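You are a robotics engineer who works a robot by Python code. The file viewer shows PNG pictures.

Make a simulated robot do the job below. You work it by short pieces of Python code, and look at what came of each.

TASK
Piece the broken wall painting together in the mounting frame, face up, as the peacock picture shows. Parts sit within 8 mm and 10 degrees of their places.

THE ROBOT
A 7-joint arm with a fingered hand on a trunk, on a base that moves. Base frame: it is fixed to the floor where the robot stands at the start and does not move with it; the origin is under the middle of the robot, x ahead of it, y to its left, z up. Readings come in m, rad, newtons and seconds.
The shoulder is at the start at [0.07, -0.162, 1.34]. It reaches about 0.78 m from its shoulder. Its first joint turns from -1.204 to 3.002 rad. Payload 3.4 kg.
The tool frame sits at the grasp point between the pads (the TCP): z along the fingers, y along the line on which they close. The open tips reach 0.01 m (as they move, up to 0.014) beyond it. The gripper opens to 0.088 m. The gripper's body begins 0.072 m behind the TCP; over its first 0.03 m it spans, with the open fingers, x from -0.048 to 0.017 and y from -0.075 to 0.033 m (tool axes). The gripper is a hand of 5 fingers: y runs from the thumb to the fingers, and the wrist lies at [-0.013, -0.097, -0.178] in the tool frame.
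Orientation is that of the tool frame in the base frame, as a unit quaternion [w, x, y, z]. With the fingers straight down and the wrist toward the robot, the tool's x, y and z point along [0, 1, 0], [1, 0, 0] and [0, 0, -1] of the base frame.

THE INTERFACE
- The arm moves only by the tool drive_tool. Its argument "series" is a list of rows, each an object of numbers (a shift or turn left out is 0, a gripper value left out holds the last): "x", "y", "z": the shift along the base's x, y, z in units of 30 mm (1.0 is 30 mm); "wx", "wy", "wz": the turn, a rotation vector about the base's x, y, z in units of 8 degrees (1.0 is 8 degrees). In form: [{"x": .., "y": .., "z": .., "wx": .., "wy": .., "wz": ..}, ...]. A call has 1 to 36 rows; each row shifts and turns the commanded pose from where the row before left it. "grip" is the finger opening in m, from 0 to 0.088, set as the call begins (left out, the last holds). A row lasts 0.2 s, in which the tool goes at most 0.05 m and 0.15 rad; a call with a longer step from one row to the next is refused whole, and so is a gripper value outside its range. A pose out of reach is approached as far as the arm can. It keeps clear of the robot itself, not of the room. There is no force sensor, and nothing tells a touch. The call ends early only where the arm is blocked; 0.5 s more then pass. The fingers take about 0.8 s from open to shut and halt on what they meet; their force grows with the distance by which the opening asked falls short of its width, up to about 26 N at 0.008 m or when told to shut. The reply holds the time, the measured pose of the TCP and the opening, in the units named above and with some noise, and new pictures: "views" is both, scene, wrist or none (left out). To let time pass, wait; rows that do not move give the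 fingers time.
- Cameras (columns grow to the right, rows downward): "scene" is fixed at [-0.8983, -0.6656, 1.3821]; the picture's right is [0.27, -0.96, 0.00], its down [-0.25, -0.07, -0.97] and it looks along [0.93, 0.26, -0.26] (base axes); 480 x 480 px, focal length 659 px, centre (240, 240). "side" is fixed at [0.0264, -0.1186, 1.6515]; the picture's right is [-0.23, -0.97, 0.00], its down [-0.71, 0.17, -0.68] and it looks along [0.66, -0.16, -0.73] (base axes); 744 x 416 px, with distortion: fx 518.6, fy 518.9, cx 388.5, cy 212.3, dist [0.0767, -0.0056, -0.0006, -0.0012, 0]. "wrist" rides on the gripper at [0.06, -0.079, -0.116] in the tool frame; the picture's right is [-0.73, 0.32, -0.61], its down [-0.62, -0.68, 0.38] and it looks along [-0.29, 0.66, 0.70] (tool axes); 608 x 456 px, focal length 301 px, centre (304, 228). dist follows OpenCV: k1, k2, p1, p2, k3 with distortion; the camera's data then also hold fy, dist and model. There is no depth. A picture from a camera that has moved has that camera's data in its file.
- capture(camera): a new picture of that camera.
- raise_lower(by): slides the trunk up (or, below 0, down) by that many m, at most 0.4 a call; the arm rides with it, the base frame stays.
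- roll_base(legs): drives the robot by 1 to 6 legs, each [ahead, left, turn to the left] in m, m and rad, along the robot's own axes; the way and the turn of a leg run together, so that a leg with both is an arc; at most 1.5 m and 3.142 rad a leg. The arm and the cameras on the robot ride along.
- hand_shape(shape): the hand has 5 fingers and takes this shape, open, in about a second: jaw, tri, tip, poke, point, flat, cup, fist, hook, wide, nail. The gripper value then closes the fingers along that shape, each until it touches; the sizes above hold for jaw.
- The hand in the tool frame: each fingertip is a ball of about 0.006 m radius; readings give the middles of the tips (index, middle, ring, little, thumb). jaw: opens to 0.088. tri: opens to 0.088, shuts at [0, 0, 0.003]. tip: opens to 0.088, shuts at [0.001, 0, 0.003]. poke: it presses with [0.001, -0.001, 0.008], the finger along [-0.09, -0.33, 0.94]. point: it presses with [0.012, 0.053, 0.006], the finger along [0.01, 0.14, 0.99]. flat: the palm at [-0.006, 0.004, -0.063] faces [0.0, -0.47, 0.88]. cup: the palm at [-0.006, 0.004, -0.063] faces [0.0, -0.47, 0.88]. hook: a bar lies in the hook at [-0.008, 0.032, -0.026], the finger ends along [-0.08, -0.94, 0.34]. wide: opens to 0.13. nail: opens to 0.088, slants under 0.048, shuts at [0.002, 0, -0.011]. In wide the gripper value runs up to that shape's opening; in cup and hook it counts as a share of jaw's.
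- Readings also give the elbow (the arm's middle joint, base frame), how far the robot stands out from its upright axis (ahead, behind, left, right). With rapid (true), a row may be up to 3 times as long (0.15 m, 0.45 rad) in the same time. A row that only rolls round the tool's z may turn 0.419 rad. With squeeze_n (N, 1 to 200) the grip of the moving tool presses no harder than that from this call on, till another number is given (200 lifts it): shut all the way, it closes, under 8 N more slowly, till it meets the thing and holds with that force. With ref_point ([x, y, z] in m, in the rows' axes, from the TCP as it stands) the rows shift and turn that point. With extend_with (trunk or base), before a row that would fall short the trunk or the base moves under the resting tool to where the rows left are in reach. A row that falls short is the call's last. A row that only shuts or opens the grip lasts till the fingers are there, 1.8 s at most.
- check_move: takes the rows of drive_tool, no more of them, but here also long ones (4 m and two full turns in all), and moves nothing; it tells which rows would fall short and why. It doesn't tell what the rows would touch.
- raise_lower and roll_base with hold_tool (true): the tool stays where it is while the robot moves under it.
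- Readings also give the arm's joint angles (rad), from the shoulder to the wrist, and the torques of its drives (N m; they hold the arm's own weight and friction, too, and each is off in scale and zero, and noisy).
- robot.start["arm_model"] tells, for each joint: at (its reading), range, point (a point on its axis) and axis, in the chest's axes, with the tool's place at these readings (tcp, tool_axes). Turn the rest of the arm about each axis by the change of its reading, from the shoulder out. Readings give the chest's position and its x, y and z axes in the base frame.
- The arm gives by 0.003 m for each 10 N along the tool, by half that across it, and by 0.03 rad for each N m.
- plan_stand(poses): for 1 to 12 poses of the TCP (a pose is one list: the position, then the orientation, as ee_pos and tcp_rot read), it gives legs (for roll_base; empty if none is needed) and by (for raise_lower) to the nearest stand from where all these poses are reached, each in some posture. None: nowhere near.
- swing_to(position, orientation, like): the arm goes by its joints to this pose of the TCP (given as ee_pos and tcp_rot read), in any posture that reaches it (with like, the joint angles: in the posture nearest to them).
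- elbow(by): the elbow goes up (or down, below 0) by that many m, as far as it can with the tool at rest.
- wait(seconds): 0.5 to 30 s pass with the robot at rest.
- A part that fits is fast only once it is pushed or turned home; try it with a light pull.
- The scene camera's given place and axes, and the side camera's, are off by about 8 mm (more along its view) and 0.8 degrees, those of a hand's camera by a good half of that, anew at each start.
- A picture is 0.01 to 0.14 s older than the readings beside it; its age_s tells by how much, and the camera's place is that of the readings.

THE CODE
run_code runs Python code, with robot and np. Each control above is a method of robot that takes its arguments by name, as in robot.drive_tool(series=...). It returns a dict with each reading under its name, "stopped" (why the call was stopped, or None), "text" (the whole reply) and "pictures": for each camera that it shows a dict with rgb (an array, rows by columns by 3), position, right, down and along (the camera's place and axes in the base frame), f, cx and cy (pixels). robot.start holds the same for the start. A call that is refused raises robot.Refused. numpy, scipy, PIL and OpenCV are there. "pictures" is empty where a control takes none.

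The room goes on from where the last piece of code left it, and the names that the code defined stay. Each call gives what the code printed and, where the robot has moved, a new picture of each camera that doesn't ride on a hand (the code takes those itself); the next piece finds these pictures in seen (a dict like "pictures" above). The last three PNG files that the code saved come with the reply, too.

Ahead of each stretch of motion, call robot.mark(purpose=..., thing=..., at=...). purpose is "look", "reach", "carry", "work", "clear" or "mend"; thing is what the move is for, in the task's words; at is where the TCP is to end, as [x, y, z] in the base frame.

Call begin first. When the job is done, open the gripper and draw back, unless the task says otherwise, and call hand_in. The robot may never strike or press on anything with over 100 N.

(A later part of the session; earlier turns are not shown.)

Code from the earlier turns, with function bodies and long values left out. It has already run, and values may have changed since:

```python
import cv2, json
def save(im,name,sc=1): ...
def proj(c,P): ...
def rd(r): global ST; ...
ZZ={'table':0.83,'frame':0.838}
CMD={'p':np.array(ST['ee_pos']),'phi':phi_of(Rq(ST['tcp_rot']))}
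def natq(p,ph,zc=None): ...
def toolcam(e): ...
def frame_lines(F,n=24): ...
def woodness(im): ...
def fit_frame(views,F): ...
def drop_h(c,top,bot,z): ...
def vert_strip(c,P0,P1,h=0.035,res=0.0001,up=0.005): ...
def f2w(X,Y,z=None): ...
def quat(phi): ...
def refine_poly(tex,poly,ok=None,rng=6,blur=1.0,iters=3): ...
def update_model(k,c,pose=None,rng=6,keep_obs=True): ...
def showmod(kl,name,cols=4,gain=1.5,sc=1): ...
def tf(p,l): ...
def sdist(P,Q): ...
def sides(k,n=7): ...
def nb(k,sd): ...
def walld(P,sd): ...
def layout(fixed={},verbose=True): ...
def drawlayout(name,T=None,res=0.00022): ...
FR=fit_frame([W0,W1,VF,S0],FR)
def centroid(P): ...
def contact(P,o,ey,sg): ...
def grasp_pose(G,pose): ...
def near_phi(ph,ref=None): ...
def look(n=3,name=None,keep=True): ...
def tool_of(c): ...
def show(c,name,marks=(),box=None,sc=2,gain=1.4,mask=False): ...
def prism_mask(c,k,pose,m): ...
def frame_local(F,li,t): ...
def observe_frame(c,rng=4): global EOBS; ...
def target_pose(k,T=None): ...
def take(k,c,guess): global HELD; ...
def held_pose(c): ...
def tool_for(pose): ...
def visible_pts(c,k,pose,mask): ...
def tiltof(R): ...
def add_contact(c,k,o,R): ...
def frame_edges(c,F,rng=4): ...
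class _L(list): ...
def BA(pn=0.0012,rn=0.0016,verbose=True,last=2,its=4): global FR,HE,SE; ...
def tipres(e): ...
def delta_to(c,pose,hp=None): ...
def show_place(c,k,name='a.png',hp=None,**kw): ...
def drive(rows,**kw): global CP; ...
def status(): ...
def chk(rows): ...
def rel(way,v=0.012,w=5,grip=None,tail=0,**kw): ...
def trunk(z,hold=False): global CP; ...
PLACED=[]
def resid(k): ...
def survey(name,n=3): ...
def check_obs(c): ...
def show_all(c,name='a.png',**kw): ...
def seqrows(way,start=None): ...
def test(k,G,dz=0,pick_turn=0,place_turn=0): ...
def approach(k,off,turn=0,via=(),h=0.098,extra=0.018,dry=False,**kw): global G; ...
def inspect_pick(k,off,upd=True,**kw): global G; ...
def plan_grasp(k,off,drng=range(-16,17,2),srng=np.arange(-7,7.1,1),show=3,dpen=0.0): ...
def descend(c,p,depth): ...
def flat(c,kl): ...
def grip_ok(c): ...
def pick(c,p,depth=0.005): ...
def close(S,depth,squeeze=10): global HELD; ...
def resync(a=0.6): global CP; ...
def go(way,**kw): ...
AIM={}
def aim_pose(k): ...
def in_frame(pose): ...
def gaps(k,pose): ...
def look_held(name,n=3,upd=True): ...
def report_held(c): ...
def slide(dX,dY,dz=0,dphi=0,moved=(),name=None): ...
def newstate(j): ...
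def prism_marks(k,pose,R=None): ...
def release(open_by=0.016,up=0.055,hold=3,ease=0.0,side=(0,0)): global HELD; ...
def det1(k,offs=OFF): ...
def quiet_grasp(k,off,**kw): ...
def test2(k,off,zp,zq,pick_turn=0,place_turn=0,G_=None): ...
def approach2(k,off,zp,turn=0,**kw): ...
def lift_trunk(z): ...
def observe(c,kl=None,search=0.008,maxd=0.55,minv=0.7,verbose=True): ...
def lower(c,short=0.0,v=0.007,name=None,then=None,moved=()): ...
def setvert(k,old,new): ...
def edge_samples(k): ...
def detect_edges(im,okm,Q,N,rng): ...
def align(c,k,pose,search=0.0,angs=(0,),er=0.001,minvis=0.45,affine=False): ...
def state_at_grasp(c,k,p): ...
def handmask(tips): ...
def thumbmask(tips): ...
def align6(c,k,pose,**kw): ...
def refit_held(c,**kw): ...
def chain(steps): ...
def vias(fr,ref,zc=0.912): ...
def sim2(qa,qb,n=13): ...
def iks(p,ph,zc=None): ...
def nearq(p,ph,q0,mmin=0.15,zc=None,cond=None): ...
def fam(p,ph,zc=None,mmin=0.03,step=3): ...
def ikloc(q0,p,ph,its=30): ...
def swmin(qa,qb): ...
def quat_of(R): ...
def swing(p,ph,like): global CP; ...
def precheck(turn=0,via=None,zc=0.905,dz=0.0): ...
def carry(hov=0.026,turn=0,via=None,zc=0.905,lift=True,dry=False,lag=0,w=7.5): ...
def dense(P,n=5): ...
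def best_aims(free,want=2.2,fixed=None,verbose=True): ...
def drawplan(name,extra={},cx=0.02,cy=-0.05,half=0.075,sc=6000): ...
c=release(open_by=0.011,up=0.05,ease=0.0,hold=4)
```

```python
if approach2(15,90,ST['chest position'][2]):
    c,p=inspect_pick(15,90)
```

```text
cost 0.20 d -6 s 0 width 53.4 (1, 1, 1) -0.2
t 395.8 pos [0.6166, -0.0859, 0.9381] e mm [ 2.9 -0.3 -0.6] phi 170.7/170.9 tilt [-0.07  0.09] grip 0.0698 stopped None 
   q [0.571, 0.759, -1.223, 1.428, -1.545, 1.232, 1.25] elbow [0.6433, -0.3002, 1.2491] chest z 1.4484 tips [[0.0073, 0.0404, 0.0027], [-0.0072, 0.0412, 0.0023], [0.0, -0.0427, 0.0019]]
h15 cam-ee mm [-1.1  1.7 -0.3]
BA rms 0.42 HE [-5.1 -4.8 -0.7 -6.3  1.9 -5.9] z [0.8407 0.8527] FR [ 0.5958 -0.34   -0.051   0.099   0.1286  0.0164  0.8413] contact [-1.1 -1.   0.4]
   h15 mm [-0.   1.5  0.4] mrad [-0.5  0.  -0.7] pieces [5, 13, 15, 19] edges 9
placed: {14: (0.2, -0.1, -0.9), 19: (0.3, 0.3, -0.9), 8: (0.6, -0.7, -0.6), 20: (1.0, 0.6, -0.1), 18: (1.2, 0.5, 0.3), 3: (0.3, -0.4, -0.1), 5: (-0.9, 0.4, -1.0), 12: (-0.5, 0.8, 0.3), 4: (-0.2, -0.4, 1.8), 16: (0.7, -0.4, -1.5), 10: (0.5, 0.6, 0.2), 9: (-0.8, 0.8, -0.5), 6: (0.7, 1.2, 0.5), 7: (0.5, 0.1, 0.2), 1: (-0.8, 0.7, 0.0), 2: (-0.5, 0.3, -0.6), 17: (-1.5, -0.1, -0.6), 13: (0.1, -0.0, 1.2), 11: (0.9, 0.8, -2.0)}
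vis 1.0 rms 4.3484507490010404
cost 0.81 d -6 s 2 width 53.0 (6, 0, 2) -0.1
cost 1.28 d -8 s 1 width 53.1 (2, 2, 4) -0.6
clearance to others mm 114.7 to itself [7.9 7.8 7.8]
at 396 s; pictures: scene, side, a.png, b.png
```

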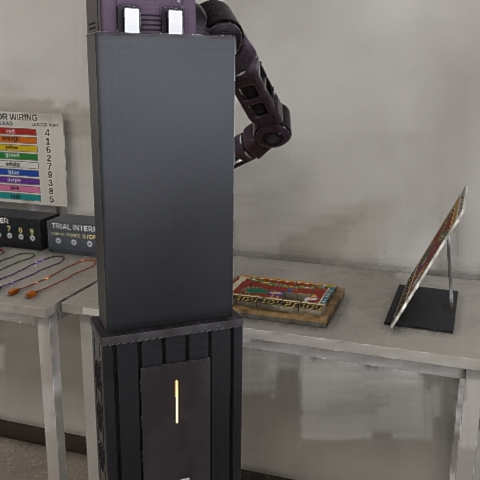

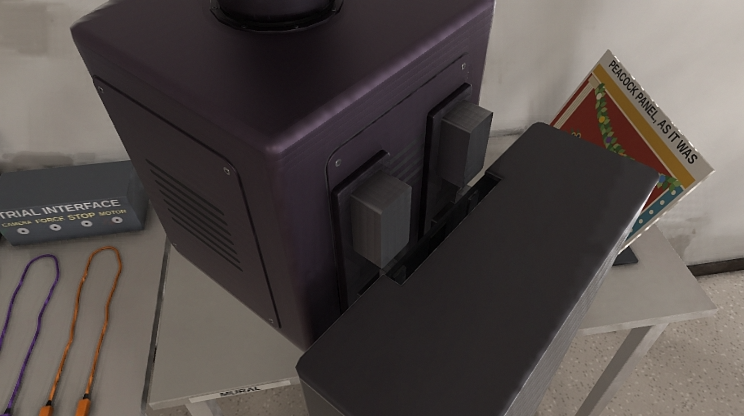

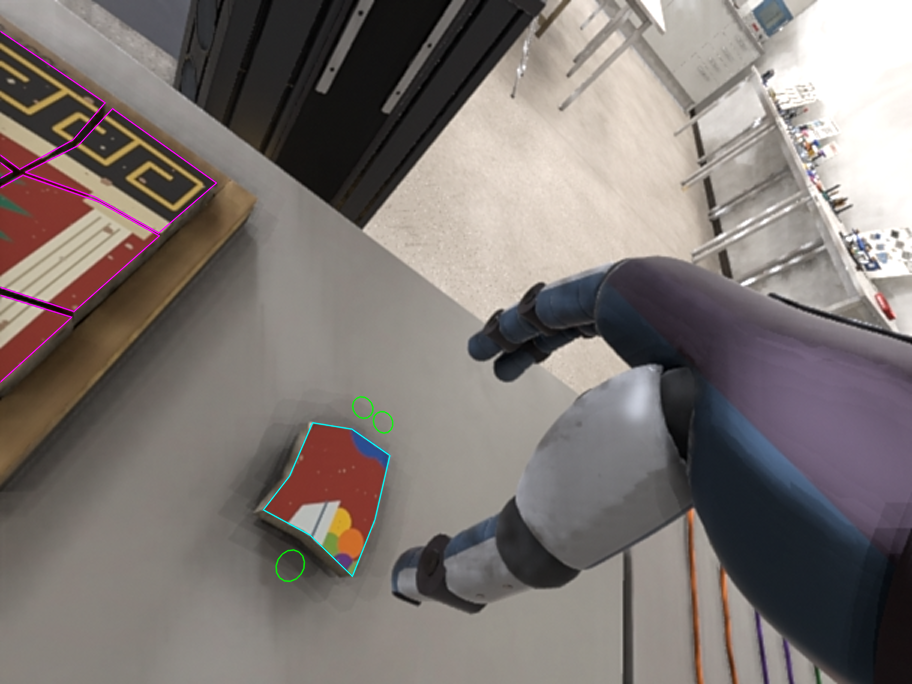

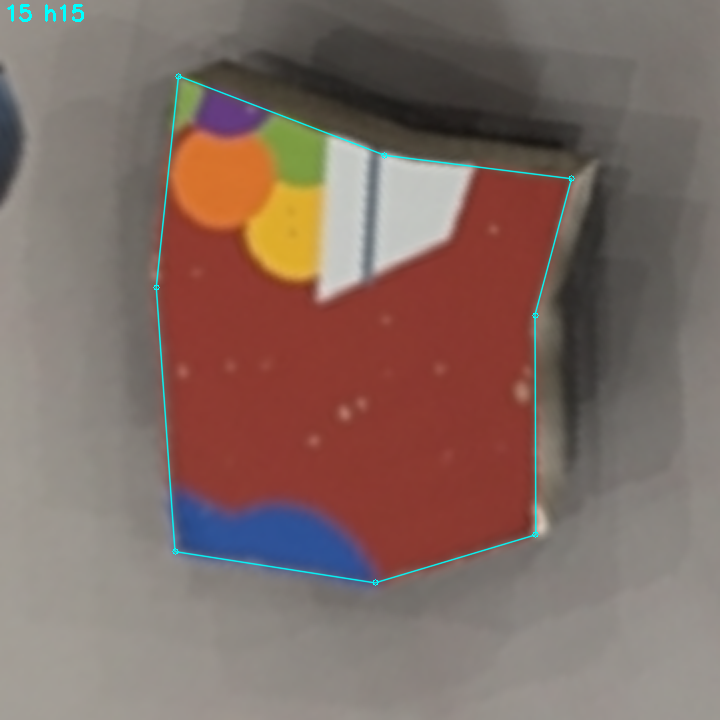

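```python
setvert(15,(156,287),(152,295)); setvert(15,(535,315),(532,335)); setvert(15,(535,534),(539,534))
layout(); G=plan_grasp(15,90,show=3)
S=descend(c,p,0.0038)
if S and S['gap'].min()>0.0015 and 0.001<S['depth']<0.009:
    c=close(S,0.0043); print(grip_ok(c)); refit_held(c,touch=True)
BAIM=best_aims([15])
```

```text
gap [2.503  1.4839] rms 0.22397339184229983
cost 0.74 d -6 s 2 width 53.0 (5, 0, 2) -0.1
cost 1.21 d -8 s 1 width 53.1 (2, 2, 4) -0.5
cost 1.54 d -8 s 2 width 53.1 (2, 2, 4) -0.5
descend [-0.0025 -0.0043 -0.0989] 0.5913706182234648
t 397.3 pos [0.6139, -0.0889, 0.8396] e mm [1.  1.1 0.2] phi 171.1/171.4 tilt [-0.15  0.17] grip 0.0698 stopped None 
   q [0.508, 0.504, -1.23, 0.876, -1.517, 1.155, 0.885] elbow [0.6072, -0.2467, 1.2083] chest z 1.4484 tips [[0.0073, 0.0404, 0.0027], [-0.0072, 0.0412, 0.0023], [0.0, -0.0427, 0.0019]]
g15 cam-ee mm [-2.9 -0.2 -1.4]
at grasp: offset in tool mm [-0.4 -0.4] depth [4.7 4.3 4.4] gap [8.7 9.4 9.4] tilt [-0.2  0.3] rms 4.8 vis 0.78
t 399.2 pos [0.6139, -0.0888, 0.8396] e mm [1.  1.2 0.2] phi 171.1/171.4 tilt [-0.07  0.09] grip 0.0486 stopped None 
   q [0.51, 0.504, -1.23, 0.878, -1.518, 1.154, 0.888] elbow [0.6072, -0.2467, 1.2083] chest z 1.4484 tips [[0.0066, 0.0314, 0.0027], [-0.0084, 0.0322, 0.003], [0.0007, -0.0299, 0.0022]]
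c15 cam-ee mm [-2.9 -0.3 -1.5]
held: shift in tool [-0.6  1.4 -0.1] turn 1.2 depth [5.1 5.4 4.5] gap [-1.5 -0.8 -2. ] tilt [-0.1 -0.1] rms 6.6 vis 0.71
True
o [-0.9  0.1 -2.1] depth [4.9 5.2 4.2] gap [-1.6 -1.  -1.8] tilt [ 0.  -0.3] rms 6.6 vis 0.71
15 (0.2, 0.2, 0.2) {14: 2.0, 20: 4.3, 18: 2.0, 3: 3.9, 6: 3.9, 7: 2.7, 1: 3.1, 11: 2.1}
at 399 s; pictures: scene, side, a.png
```

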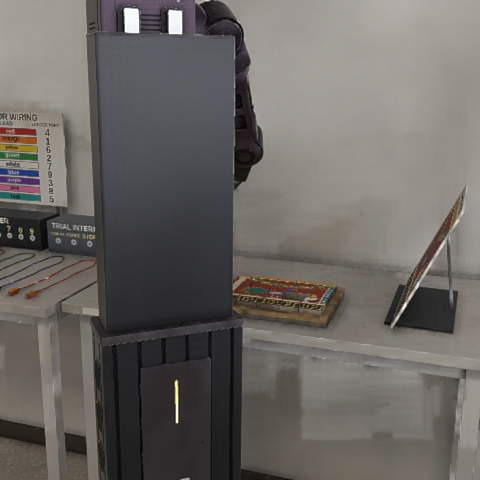

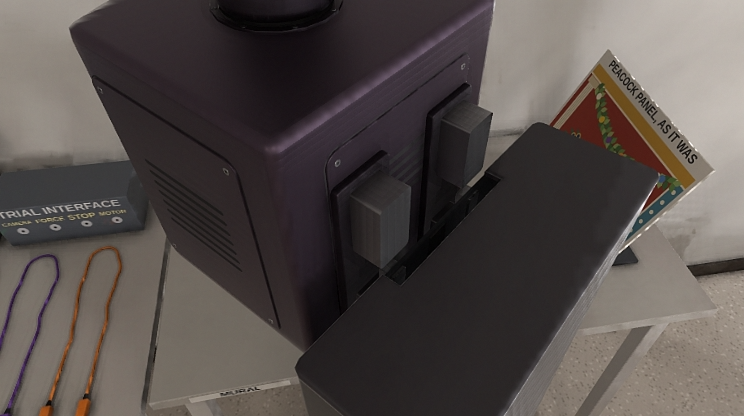

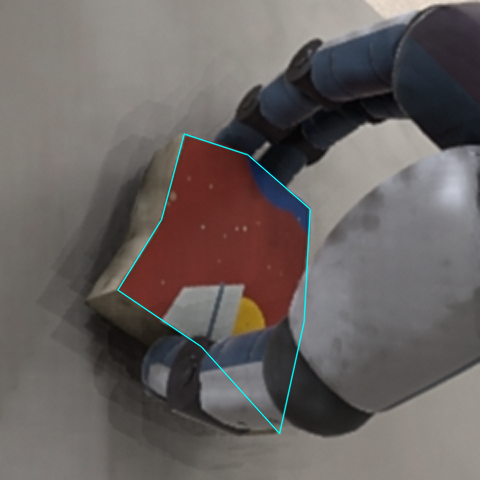

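```python
AIM[15]=(0.2,0.2,0.2)
if precheck(zc=0.912) and carry(0.027,zc=0.912):
    c=look_held('p15a'); show_place(c,15)
```

```text
phi -> 82 every row is in reach
t 404.1 pos [0.5684, -0.3857, 0.8792] e mm [ 1.  -0.8  1.9] phi 81.9/82.4 tilt [ 0.23 -0.02] grip 0.0484 stopped None 
   q [-0.822, 0.983, -0.304, 1.34, -0.3, 0.471, 0.63] elbow [0.4851, -0.5022, 1.3083] chest z 1.4474 tips [[0.0066, 0.0314, 0.0027], [-0.0073, 0.0311, 0.0029], [0.0007, -0.0299, 0.0022]]
p15a cam-ee mm [ 0.1  1.1 -1. ]
BA rms 0.42 HE [-5.1 -4.8 -0.7 -6.3  1.9 -5.9] z [0.8407 0.8527] FR [ 0.5958 -0.34   -0.051   0.099   0.1287  0.0164  0.8413] contact [-1.1 -1.   0.4]
   p15a mm [-1.2 -0.5 -0.5] mrad [ 0.5 -1.1 -0.1] pieces [1, 2, 3, 5, 7, 13, 16, 18, 19] edges 23
in hand: moved [-0.3  0.3  0.3] tilt [0.1 0.2] rms 3.8 vis 0.71 depth [4.6 4.9 4.3] gap [-1.6 -2.2 -1.8]
held piece: offset from place X,Y [ 0.2 -0.3] yaw -0.4 above seat 27.4 world tilt [-0.3  0.3] gaps {14: 2.6, 20: 4.2, 18: 1.2, 3: 3.5, 6: 4.3, 7: 3.1, 1: 3.1, 11: 2.3}
at 404 s; pictures: scene, side, a.png
```

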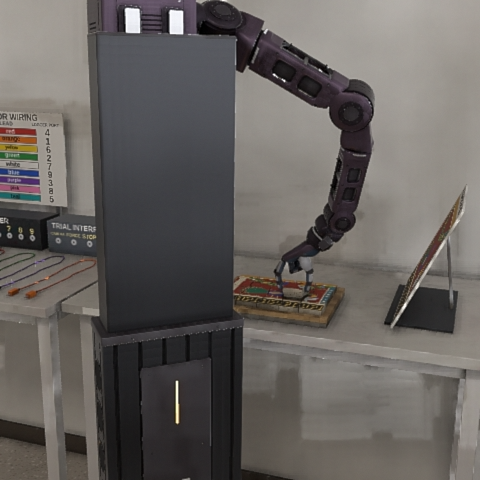

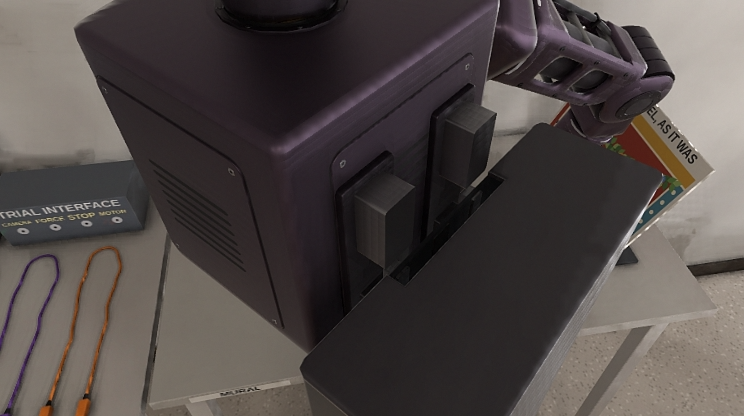

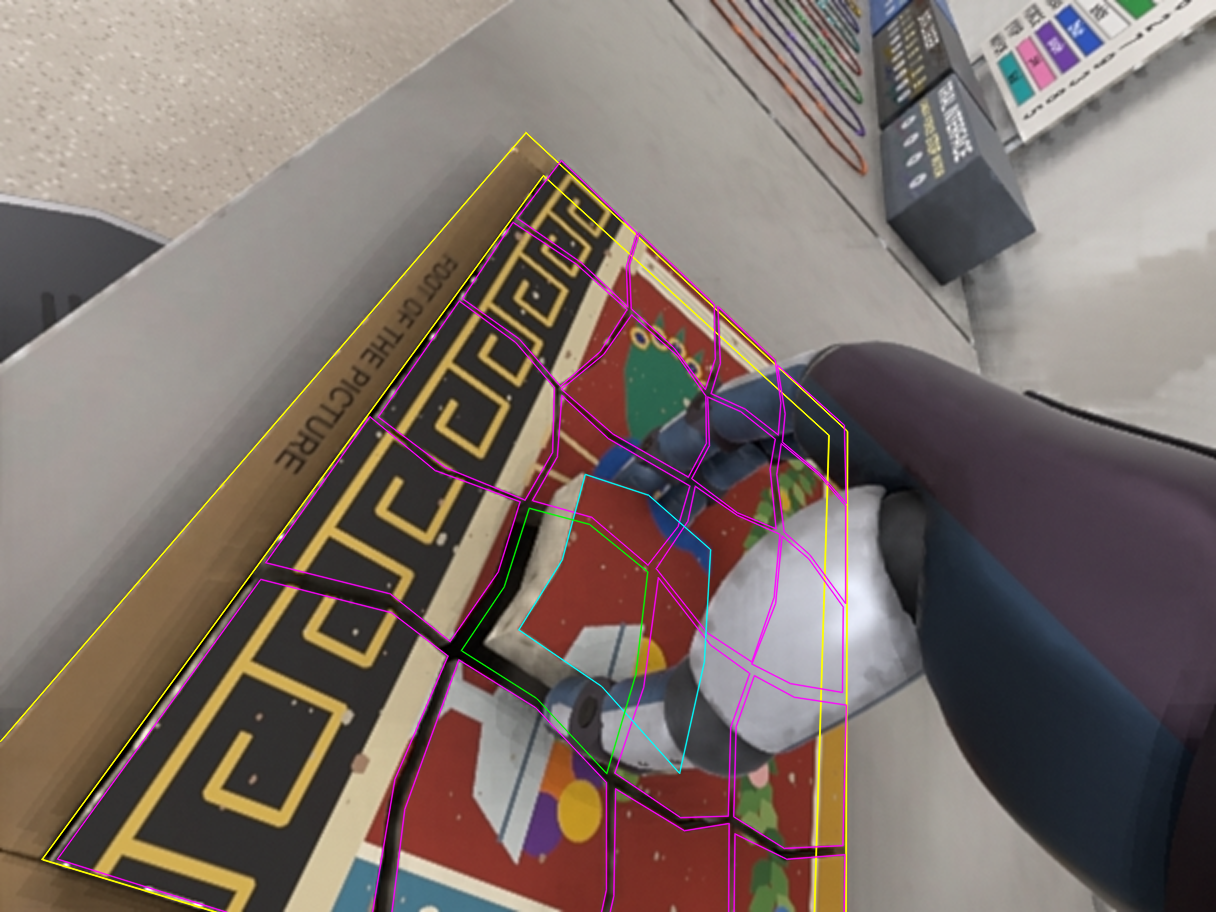

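```python
AIM[15]=(0.2,0.1,0.1)
c=lower(c,0.0118,v=0.004); show_place(c,15)
```

```text
lower [ -0.    0.4 -15.6] 0.5 aimed gaps {14: 2.1, 20: 4.3, 18: 1.9, 3: 3.8, 6: 3.9, 7: 2.7, 1: 3.1, 11: 2.1}
t 405.3 pos [0.568, -0.3839, 0.8651] e mm [-0.   1.1  2.3] phi 82.4/82.8 tilt [0.24 0.21] grip 0.0483 stopped None 
   q [-0.738, 0.944, -0.356, 1.248, -0.328, 0.513, 0.627] elbow [0.4822, -0.4989, 1.2905] chest z 1.4475 tips [[0.0066, 0.0314, 0.0027], [-0.0073, 0.0311, 0.0029], [0.0007, -0.0299, 0.0022]]
p15b cam-ee mm [-0.9  0.5 -2. ]
BA rms 0.42 HE [-5.1 -4.8 -0.7 -6.3  1.9 -5.9] z [0.8407 0.8527] FR [ 0.5958 -0.34   -0.051   0.099   0.1287  0.0164  0.8413] contact [-1.1 -1.   0.5]
   p15b mm [ 0.4 -0.8 -1.1] mrad [0.1 0.5 0.1] pieces [1, 2, 3, 5, 7, 13, 16, 18, 19] edges 23
in hand: moved [-0.1 -0.   0. ] tilt [0.3 0.1] rms 3.8 vis 0.71 depth [4.6 4.9 4.3] gap [-1.5 -2.2 -1.8]
held piece: offset from place X,Y [0.9 0.6] yaw 0.1 above seat 12.0 world tilt [-0.4 -0. ] gaps {14: 1.4, 20: 4.1, 18: 2.7, 3: 4.7, 6: 3.1, 7: 3.2, 1: 3.9, 11: 1.4}
at 405 s; pictures: scene, side, a.png
```

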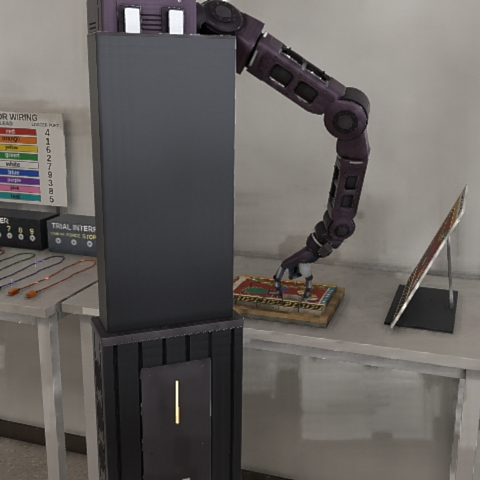

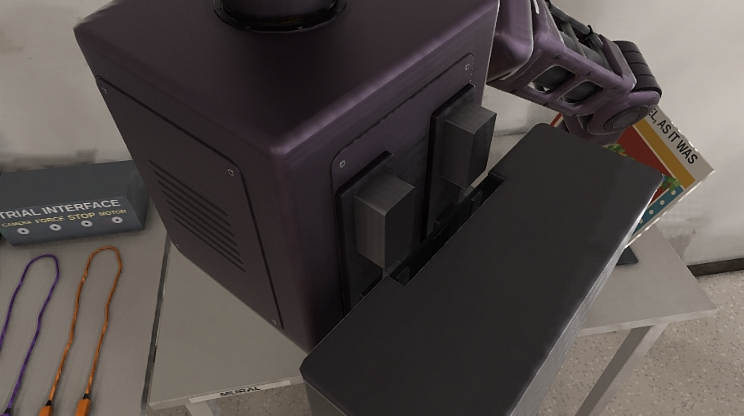

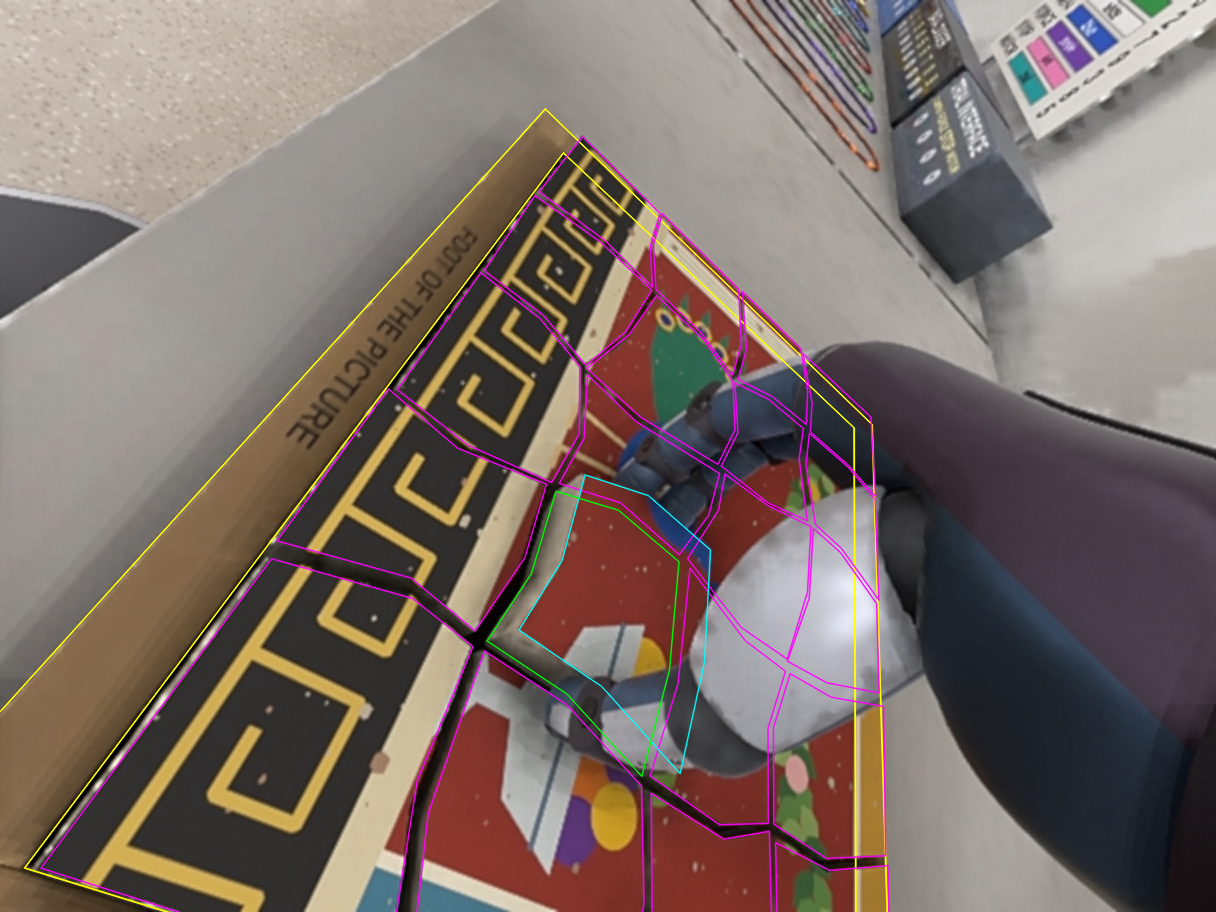

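```python
for j in (14,18,11,1): newstate(j)
c=release(open_by=0.011,up=0.06,ease=0.0,hold=4); show_all(c); flat(c,[1,18,14,11])
```

```text
t 408.0 pos [0.5682, -0.3848, 0.9229] e mm [0.1 0.1 0. ] phi 82.4/82.8 tilt [ 0.34 -0.02] grip 0.0601 stopped None 
   q [-1.061, 1.079, -0.134, 1.55, -0.22, 0.4, 0.611] elbow [0.4903, -0.5221, 1.3492] chest z 1.4473 tips [[0.007, 0.0349, 0.0047], [-0.0066, 0.0362, 0.004], [0.0001, -0.0369, 0.0017]]
r15 cam-ee mm [-0.5  1.1 -0.1]
BA rms 0.42 HE [-5.1 -4.8 -0.7 -6.3  1.9 -5.9] z [0.8407 0.8527] FR [ 0.5958 -0.34   -0.051   0.099   0.1287  0.0164  0.8413] contact [-1.1 -1.   0.5]
   r15 mm [-0.5 -1.4 -0.4] mrad [ 0.3 -0.1 -0.7] pieces [1, 2, 3, 5, 6, 7, 13, 14, 15, 18, 19, 20] edges 24
placed: {14: (0.2, 0.1, -0.8), 19: (0.3, 0.3, -0.9), 8: (0.6, -0.7, -0.6), 20: (1.0, 0.6, -0.1), 18: (1.2, 0.3, 0.3), 3: (0.3, -0.3, -0.1), 5: (-0.9, 0.4, -0.9), 12: (-0.5, 0.8, 0.3), 4: (-0.2, -0.4, 1.8), 16: (0.7, -0.4, -1.5), 10: (0.5, 0.6, 0.2), 9: (-0.8, 0.8, -0.5), 6: (0.6, 1.2, 0.5), 7: (0.5, 0.1, 0.3), 1: (-0.8, 0.7, 0.1), 2: (-0.5, 0.3, -0.6), 17: (-1.5, -0.1, -0.6), 13: (0.1, -0.0, 1.2), 11: (0.9, 0.8, -1.9), 15: (0.3, 0.3, -1.7)}
  piece 15 dz mm 0.2 tilt [0.1 0.1] rms 1.3 vis 0.98
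gaps {14: 2.2, 20: 4.9, 18: 1.2, 3: 4.2, 6: 3.8, 7: 3.2, 1: 3.0, 11: 3.0}
  piece 1 dz mm 0.0 tilt [ 0.1 -0.1] rms 2.0 vis 1.00
  piece 18 dz mm -0.0 tilt [0.  0.3] rms 2.4 vis 0.84
  piece 14 dz mm -0.4 tilt [-0.  -0.2] rms 2.0 vis 1.00
  piece 11 not measured 'NoneType' object is not subscriptable
at 408 s; pictures: scene, side, a.png
```

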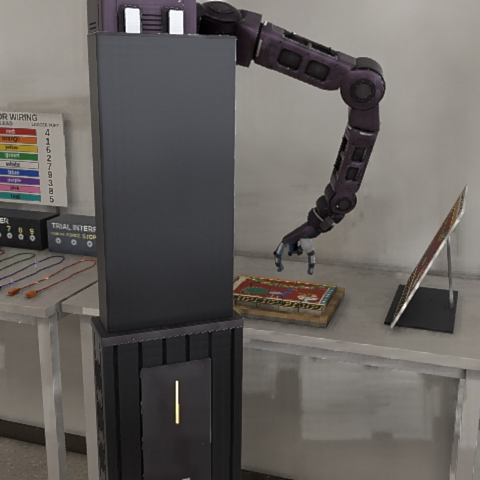

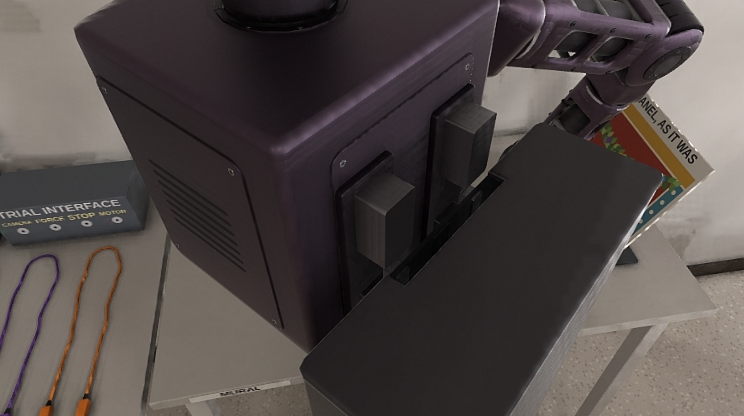

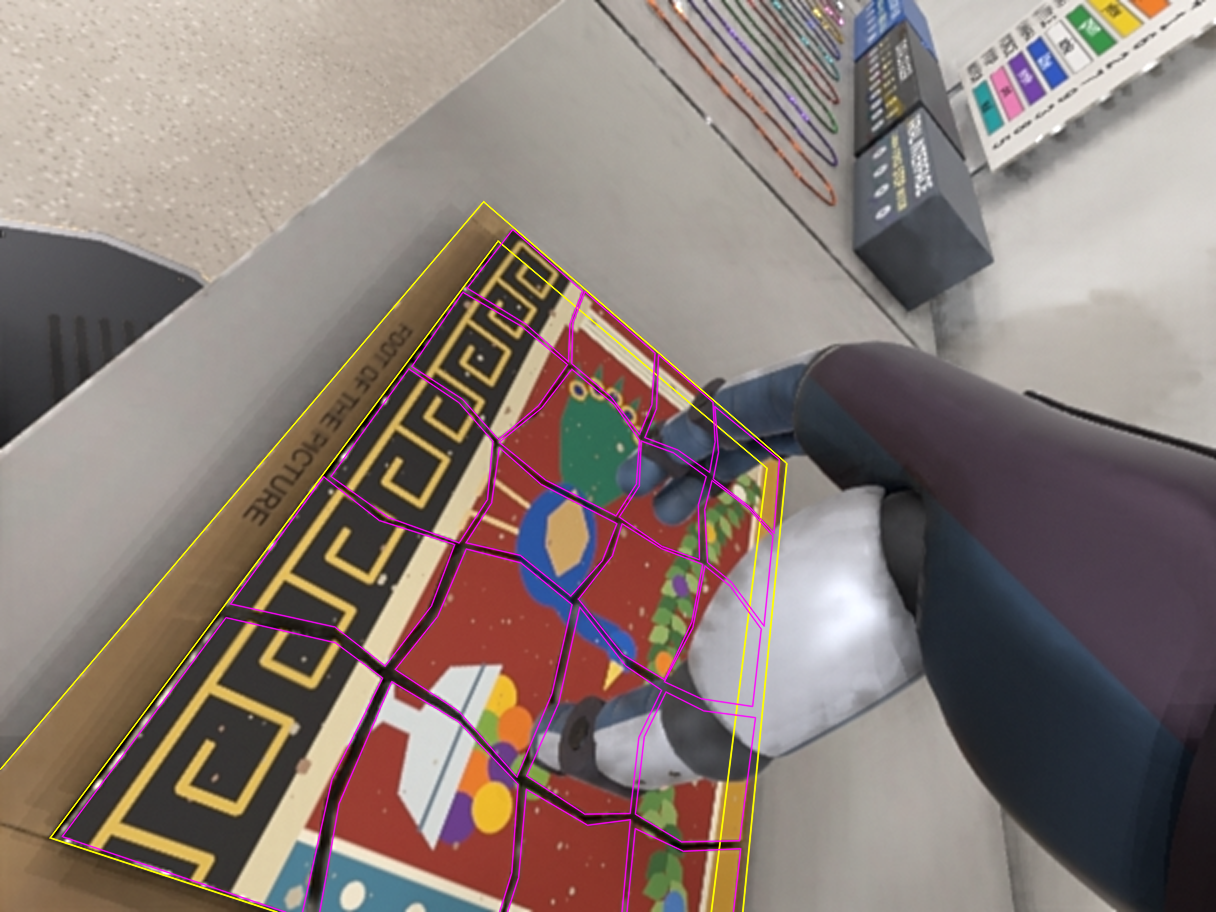

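```python
tp,tR=tool_of(c)
corn=np.array([f2w(a*FR[3],b*FR[4],ZZ['frame']) for a in np.linspace(-1,1,9) for b in np.linspace(-1,1,9)])
for tgt in ((0.70,-0.38,1.02),(0.72,-0.36,1.04),(0.74,-0.36,1.05),(0.70,-0.34,1.06),(0.74,-0.33,1.06),(0.72,-0.32,1.08)):
    c2=dict(c); c2['position']=np.array(c['position'])+np.array(tgt)-tp
    uv=proj(c2,corn); ins=(uv[:,0]>3)&(uv[:,0]<604)&(uv[:,1]>3)&(uv[:,1]<452)
    hid=c['hmask'][np.clip(uv[:,1].astype(int),0,455),np.clip(uv[:,0].astype(int),0,607)]>0
    print(tgt,'in view %.2f hidden %.2f'%(ins.mean(),(hid&ins).mean()),robot.check_move(series=seqrows([tgt+(CMD['phi'],)]))['text'].split('\n')[0][:60])
```

```text
(0.7, -0.38, 1.02) in view 0.77 hidden 0.00 every row is in reach
(0.72, -0.36, 1.04) in view 0.63 hidden 0.00 every row is in reach
(0.74, -0.36, 1.05) in view 0.57 hidden 0.00 every row is in reach
(0.7, -0.34, 1.06) in view 0.64 hidden 0.00 every row is in reach
(0.74, -0.33, 1.06) in view 0.49 hidden 0.00 every row is in reach
(0.72, -0.32, 1.08) in view 0.52 hidden 0.00 every row is in reach
at 408 s; pictures: scene, side
```

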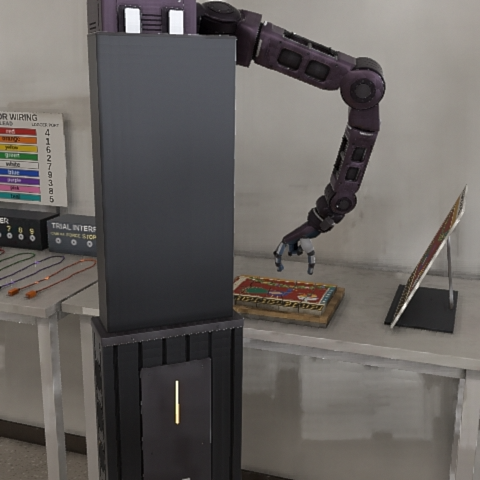

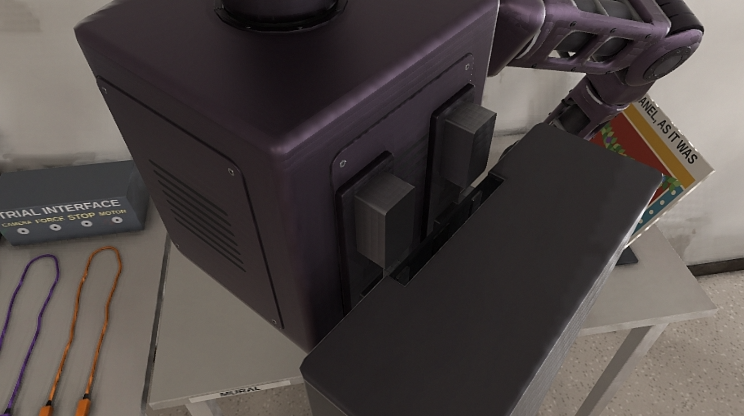

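```python
res=[]
for x in np.arange(0.58,0.72,0.02):
  for y in np.arange(-0.48,-0.37,0.02):
    for z in (1.02,1.05,1.08):
        c2=dict(c); c2['position']=np.array(c['position'])+np.array([x,y,z])-tp
        uv=proj(c2,corn); ins=(uv[:,0]>3)&(uv[:,0]<604)&(uv[:,1]>3)&(uv[:,1]<452)
        hid=c['hmask'][np.clip(uv[:,1].astype(int),0,455),np.clip(uv[:,0].astype(int),0,607)]>0
        res.append(((ins&~hid).mean(),round(x,2),round(y,2),z))
res.sort(key=lambda r:(-r[0],-r[2])); 
for r in res[:12]: print(r,robot.check_move(series=seqrows([r[1:]+(CMD['phi'],)]))['text'].split('\n')[0][:60])
```

```text
(np.float64(1.0), np.float64(0.6), np.float64(-0.42), 1.08) every row is in reach
(np.float64(1.0), np.float64(0.6), np.float64(-0.44), 1.08) every row is in reach
(np.float64(1.0), np.float64(0.62), np.float64(-0.44), 1.02) every row is in reach
(np.float64(1.0), np.float64(0.62), np.float64(-0.44), 1.05) every row is in reach
(np.float64(1.0), np.float64(0.62), np.float64(-0.44), 1.08) every row is in reach
(np.float64(1.0), np.float64(0.6), np.float64(-0.46), 1.05) every row is in reach
(np.float64(1.0), np.float64(0.6), np.float64(-0.46), 1.08) every row is in reach
(np.float64(1.0), np.float64(0.62), np.float64(-0.46), 1.02) every row is in reach
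(np.float64(1.0), np.float64(0.62), np.float64(-0.46), 1.05) every row is in reach
(np.float64(1.0), np.float64(0.62), np.float64(-0.46), 1.08) every row is in reach
(np.float64(1.0), np.float64(0.64), np.float64(-0.46), 1.08) every row is in reach
(np.float64(1.0), np.float64(0.6), np.float64(-0.48), 1.05) every row is in reach
at 408 s; pictures: scene, side
```

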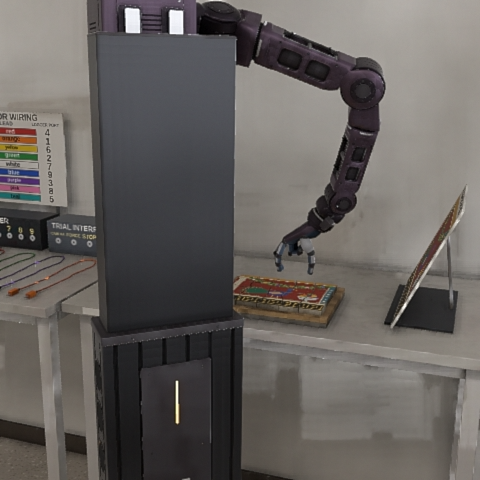

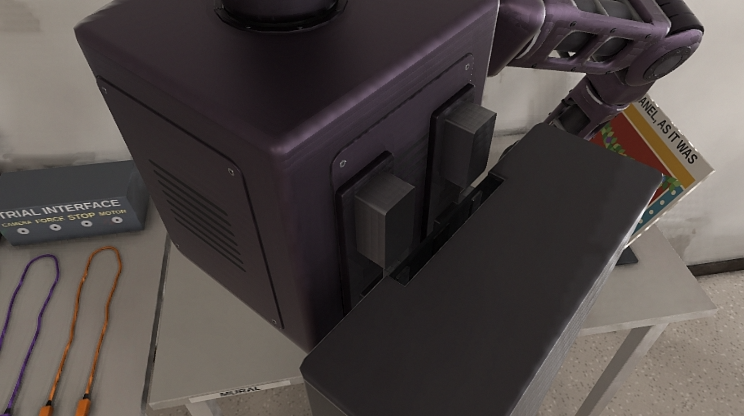

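```python
robot.mark(purpose='clear',thing='wall painting in the mounting frame',at=[0.62,-0.44,1.05])
go([(0.62,-0.44,1.05,CMD['phi'])],grip=0.088)
for j in PLACED: newstate(j)
c=survey('final',5); flat(c,PLACED)
show(c,'a.png',[],sc=2)
# top view of the panel
s=3600; H=int(0.24*s); W=int(0.30*s)
v,u=np.mgrid[0:H,0:W]; X=0.12-v/s; Y=0.15-u/s
Pw=np.stack([FR[0]+np.cos(FR[2])*X-np.sin(FR[2])*Y,FR[1]+np.sin(FR[2])*X+np.cos(FR[2])*Y,np.full_like(X,ZZ['frame'])],-1)
uv=proj(c,Pw.reshape(-1,3)).reshape(H,W,2).astype(np.float32)
im=cv2.remap(np.clip(c['rgb']*1.4,0,255).astype(np.uint8),uv[...,0]-0.5,uv[...,1]-0.5,cv2.INTER_CUBIC); save(im,'b.png')
```

```text
t 410.7 pos [0.6196, -0.4393, 1.0481] e mm [-0.4  0.7 -1.9] phi 82.7/82.8 tilt [0. 0.] grip 0.0833 stopped None 
   q [-0.873, 1.841, -1.026, 1.705, 1.086, 0.96, -0.194] elbow [0.648, -0.4443, 1.4714] chest z 1.4458 tips [[0.0069, 0.0499, 0.0019], [-0.0067, 0.0499, 0.0042], [-0.0003, -0.0511, 0.001]]
final cam-ee mm [-1.7  1.7 -0.1]
BA rms 0.41 HE [-5.1 -4.8 -0.7 -6.3  1.9 -5.9] z [0.8407 0.8527] FR [ 0.5958 -0.34   -0.051   0.099   0.1287  0.0164  0.8413] contact [-1.1 -1.   0.5]
   final mm [-1.   0.1  1.2] mrad [-0.4 -0.6  0. ] pieces [1, 2, 3, 4, 5, 6, 7, 8, 9, 10, 11, 12, 13, 14, 15, 16, 17, 18, 19, 20] edges 46
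placed: {14: (-0.0, 1.3, -0.7), 19: (0.2, 1.3, -0.9), 8: (0.2, 0.7, -0.7), 20: (0.7, 2.1, -0.0), 18: (0.9, 1.7, 0.3), 3: (0.2, 1.0, -0.1), 5: (-1.1, 1.4, -0.8), 12: (-0.8, 1.7, 0.1), 4: (-0.6, 1.0, 1.6), 16: (0.4, 1.0, -1.3), 10: (0.2, 1.8, 0.3), 9: (-1.2, 2.0, -0.5), 6: (0.3, 2.5, 0.4), 7: (0.4, 1.3, 0.3), 1: (-0.9, 2.0, -0.0), 2: (-0.7, 1.4, -0.5), 17: (-1.7, 1.1, -0.6), 13: (-0.0, 1.1, 1.1), 11: (0.6, 2.1, -1.9), 15: (0.1, 1.6, -1.8)}
  piece 14 dz mm -1.0 tilt [ 0.1 -0.3] rms 2.7 vis 1.00
  piece 19 dz mm -0.7 tilt [-0.1 -0.1] rms 4.6 vis 1.00
  piece 8 dz mm -0.5 tilt [-0.1  0. ] rms 2.5 vis 1.00
  piece 20 dz mm -0.6 tilt [-0.5  0.1] rms 1.6 vis 1.00
  piece 18 dz mm -0.2 tilt [-0.2  0.6] rms 2.0 vis 1.00
  piece 3 dz mm -1.0 tilt [-0.  0.] rms 1.6 vis 1.00
  piece 5 dz mm -0.8 tilt [-0.  -0.8] rms 4.9 vis 1.00
  piece 12 dz mm 0.2 tilt [-0.1 -1.6] rms 3.2 vis 1.00
  piece 4 dz mm 0.7 tilt [-0.  -0.2] rms 3.9 vis 1.00
  piece 16 dz mm 0.0 tilt [ 0.4 -0.5] rms 2.6 vis 1.00
  piece 10 dz mm 0.1 tilt [0.5 0.3] rms 3.2 vis 1.00
  piece 9 dz mm -0.2 tilt [ 0.3 -0.4] rms 2.0 vis 1.00
  piece 6 dz mm -0.2 tilt [0.  0.3] rms 2.4 vis 1.00
  piece 7 dz mm -1.1 tilt [ 0.1 -0.2] rms 2.3 vis 1.00
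  piece 1 dz mm -0.5 tilt [ 0.1 -0.3] rms 2.2 vis 1.00
  piece 2 dz mm -0.6 tilt [0.4 0. ] rms 2.9 vis 1.00
  piece 17 dz mm -1.6 tilt [ 0.1 -0.2] rms 2.8 vis 1.00
  piece 13 dz mm -0.6 tilt [0.1 0.1] rms 3.8 vis 1.00
  piece 11 dz mm 0.6 tilt [-0.5  0.2] rms 2.0 vis 1.00
  piece 15 dz mm 0.5 tilt [0.2 0.5] rms 1.9 vis 1.00
at 411 s; pictures: scene, side, a.png, b.png
```

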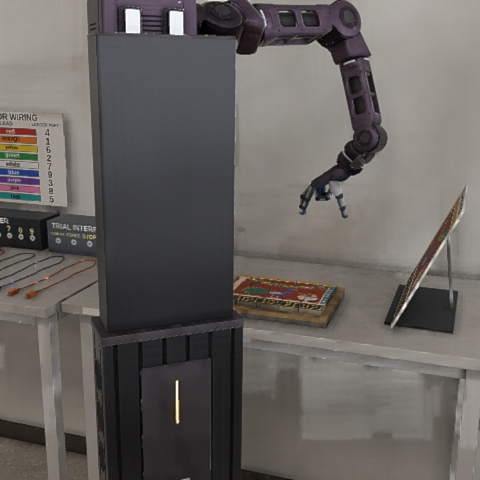

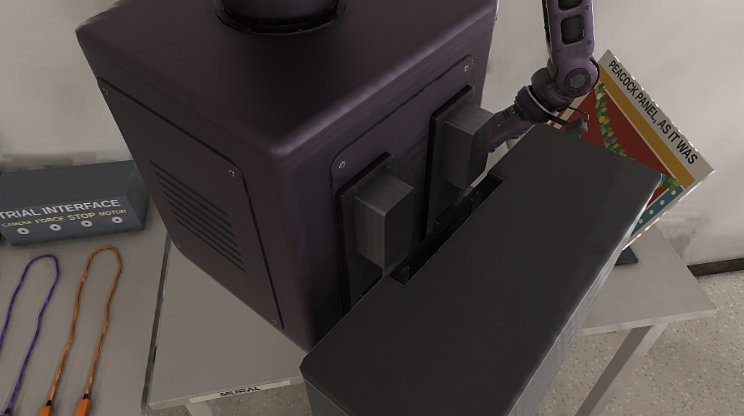

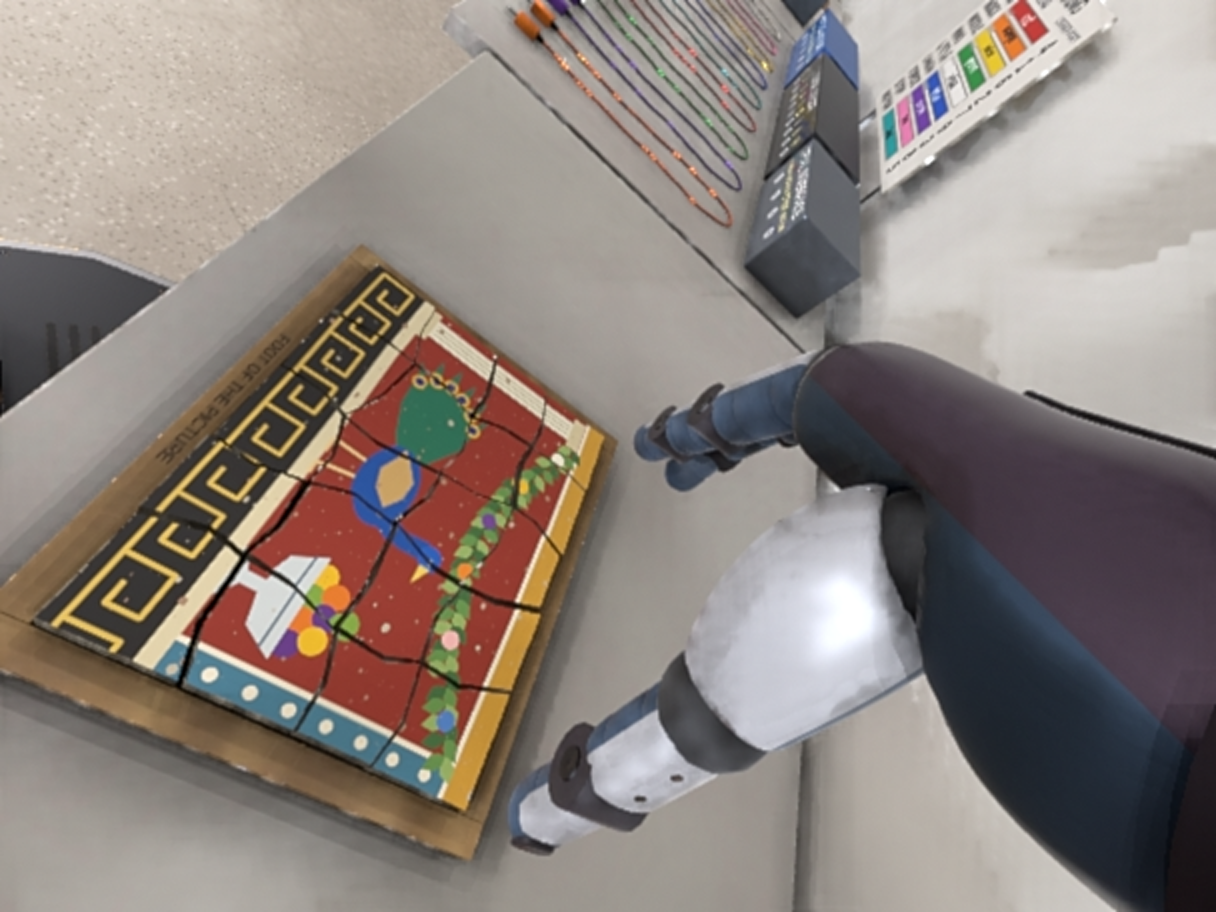

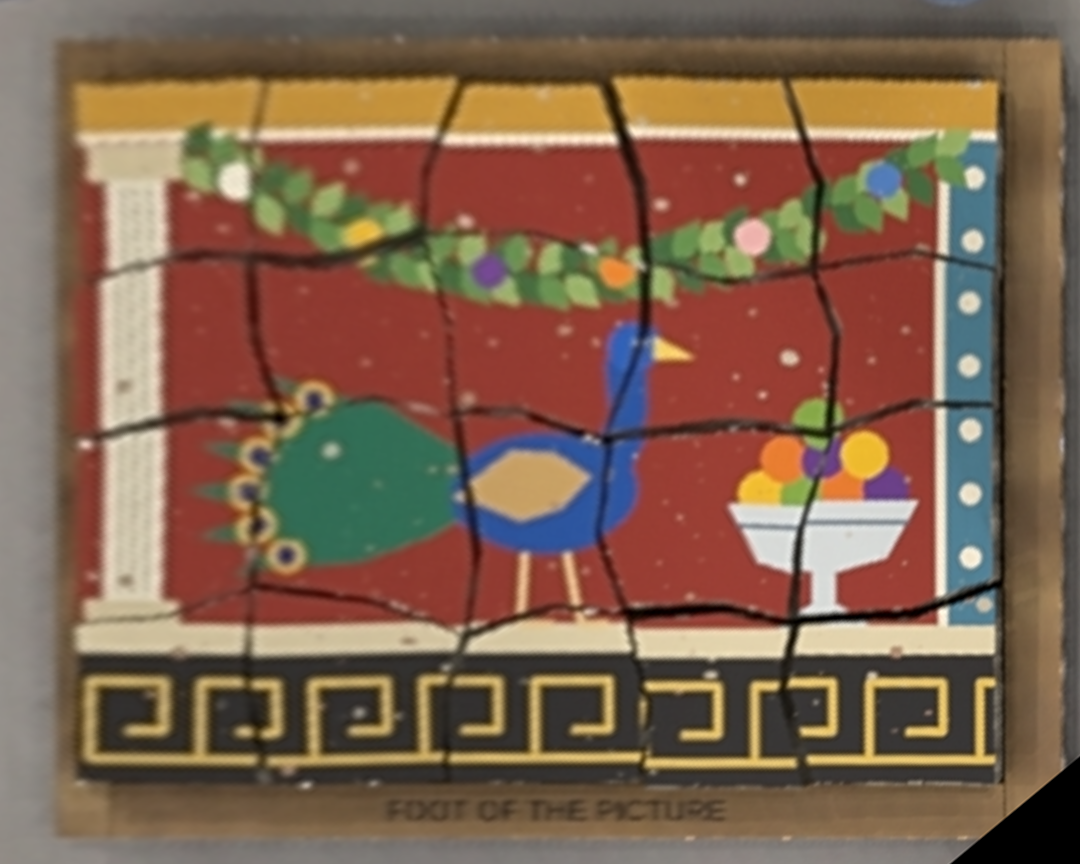

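Request:
hand_in()

```text
Handed in.
```

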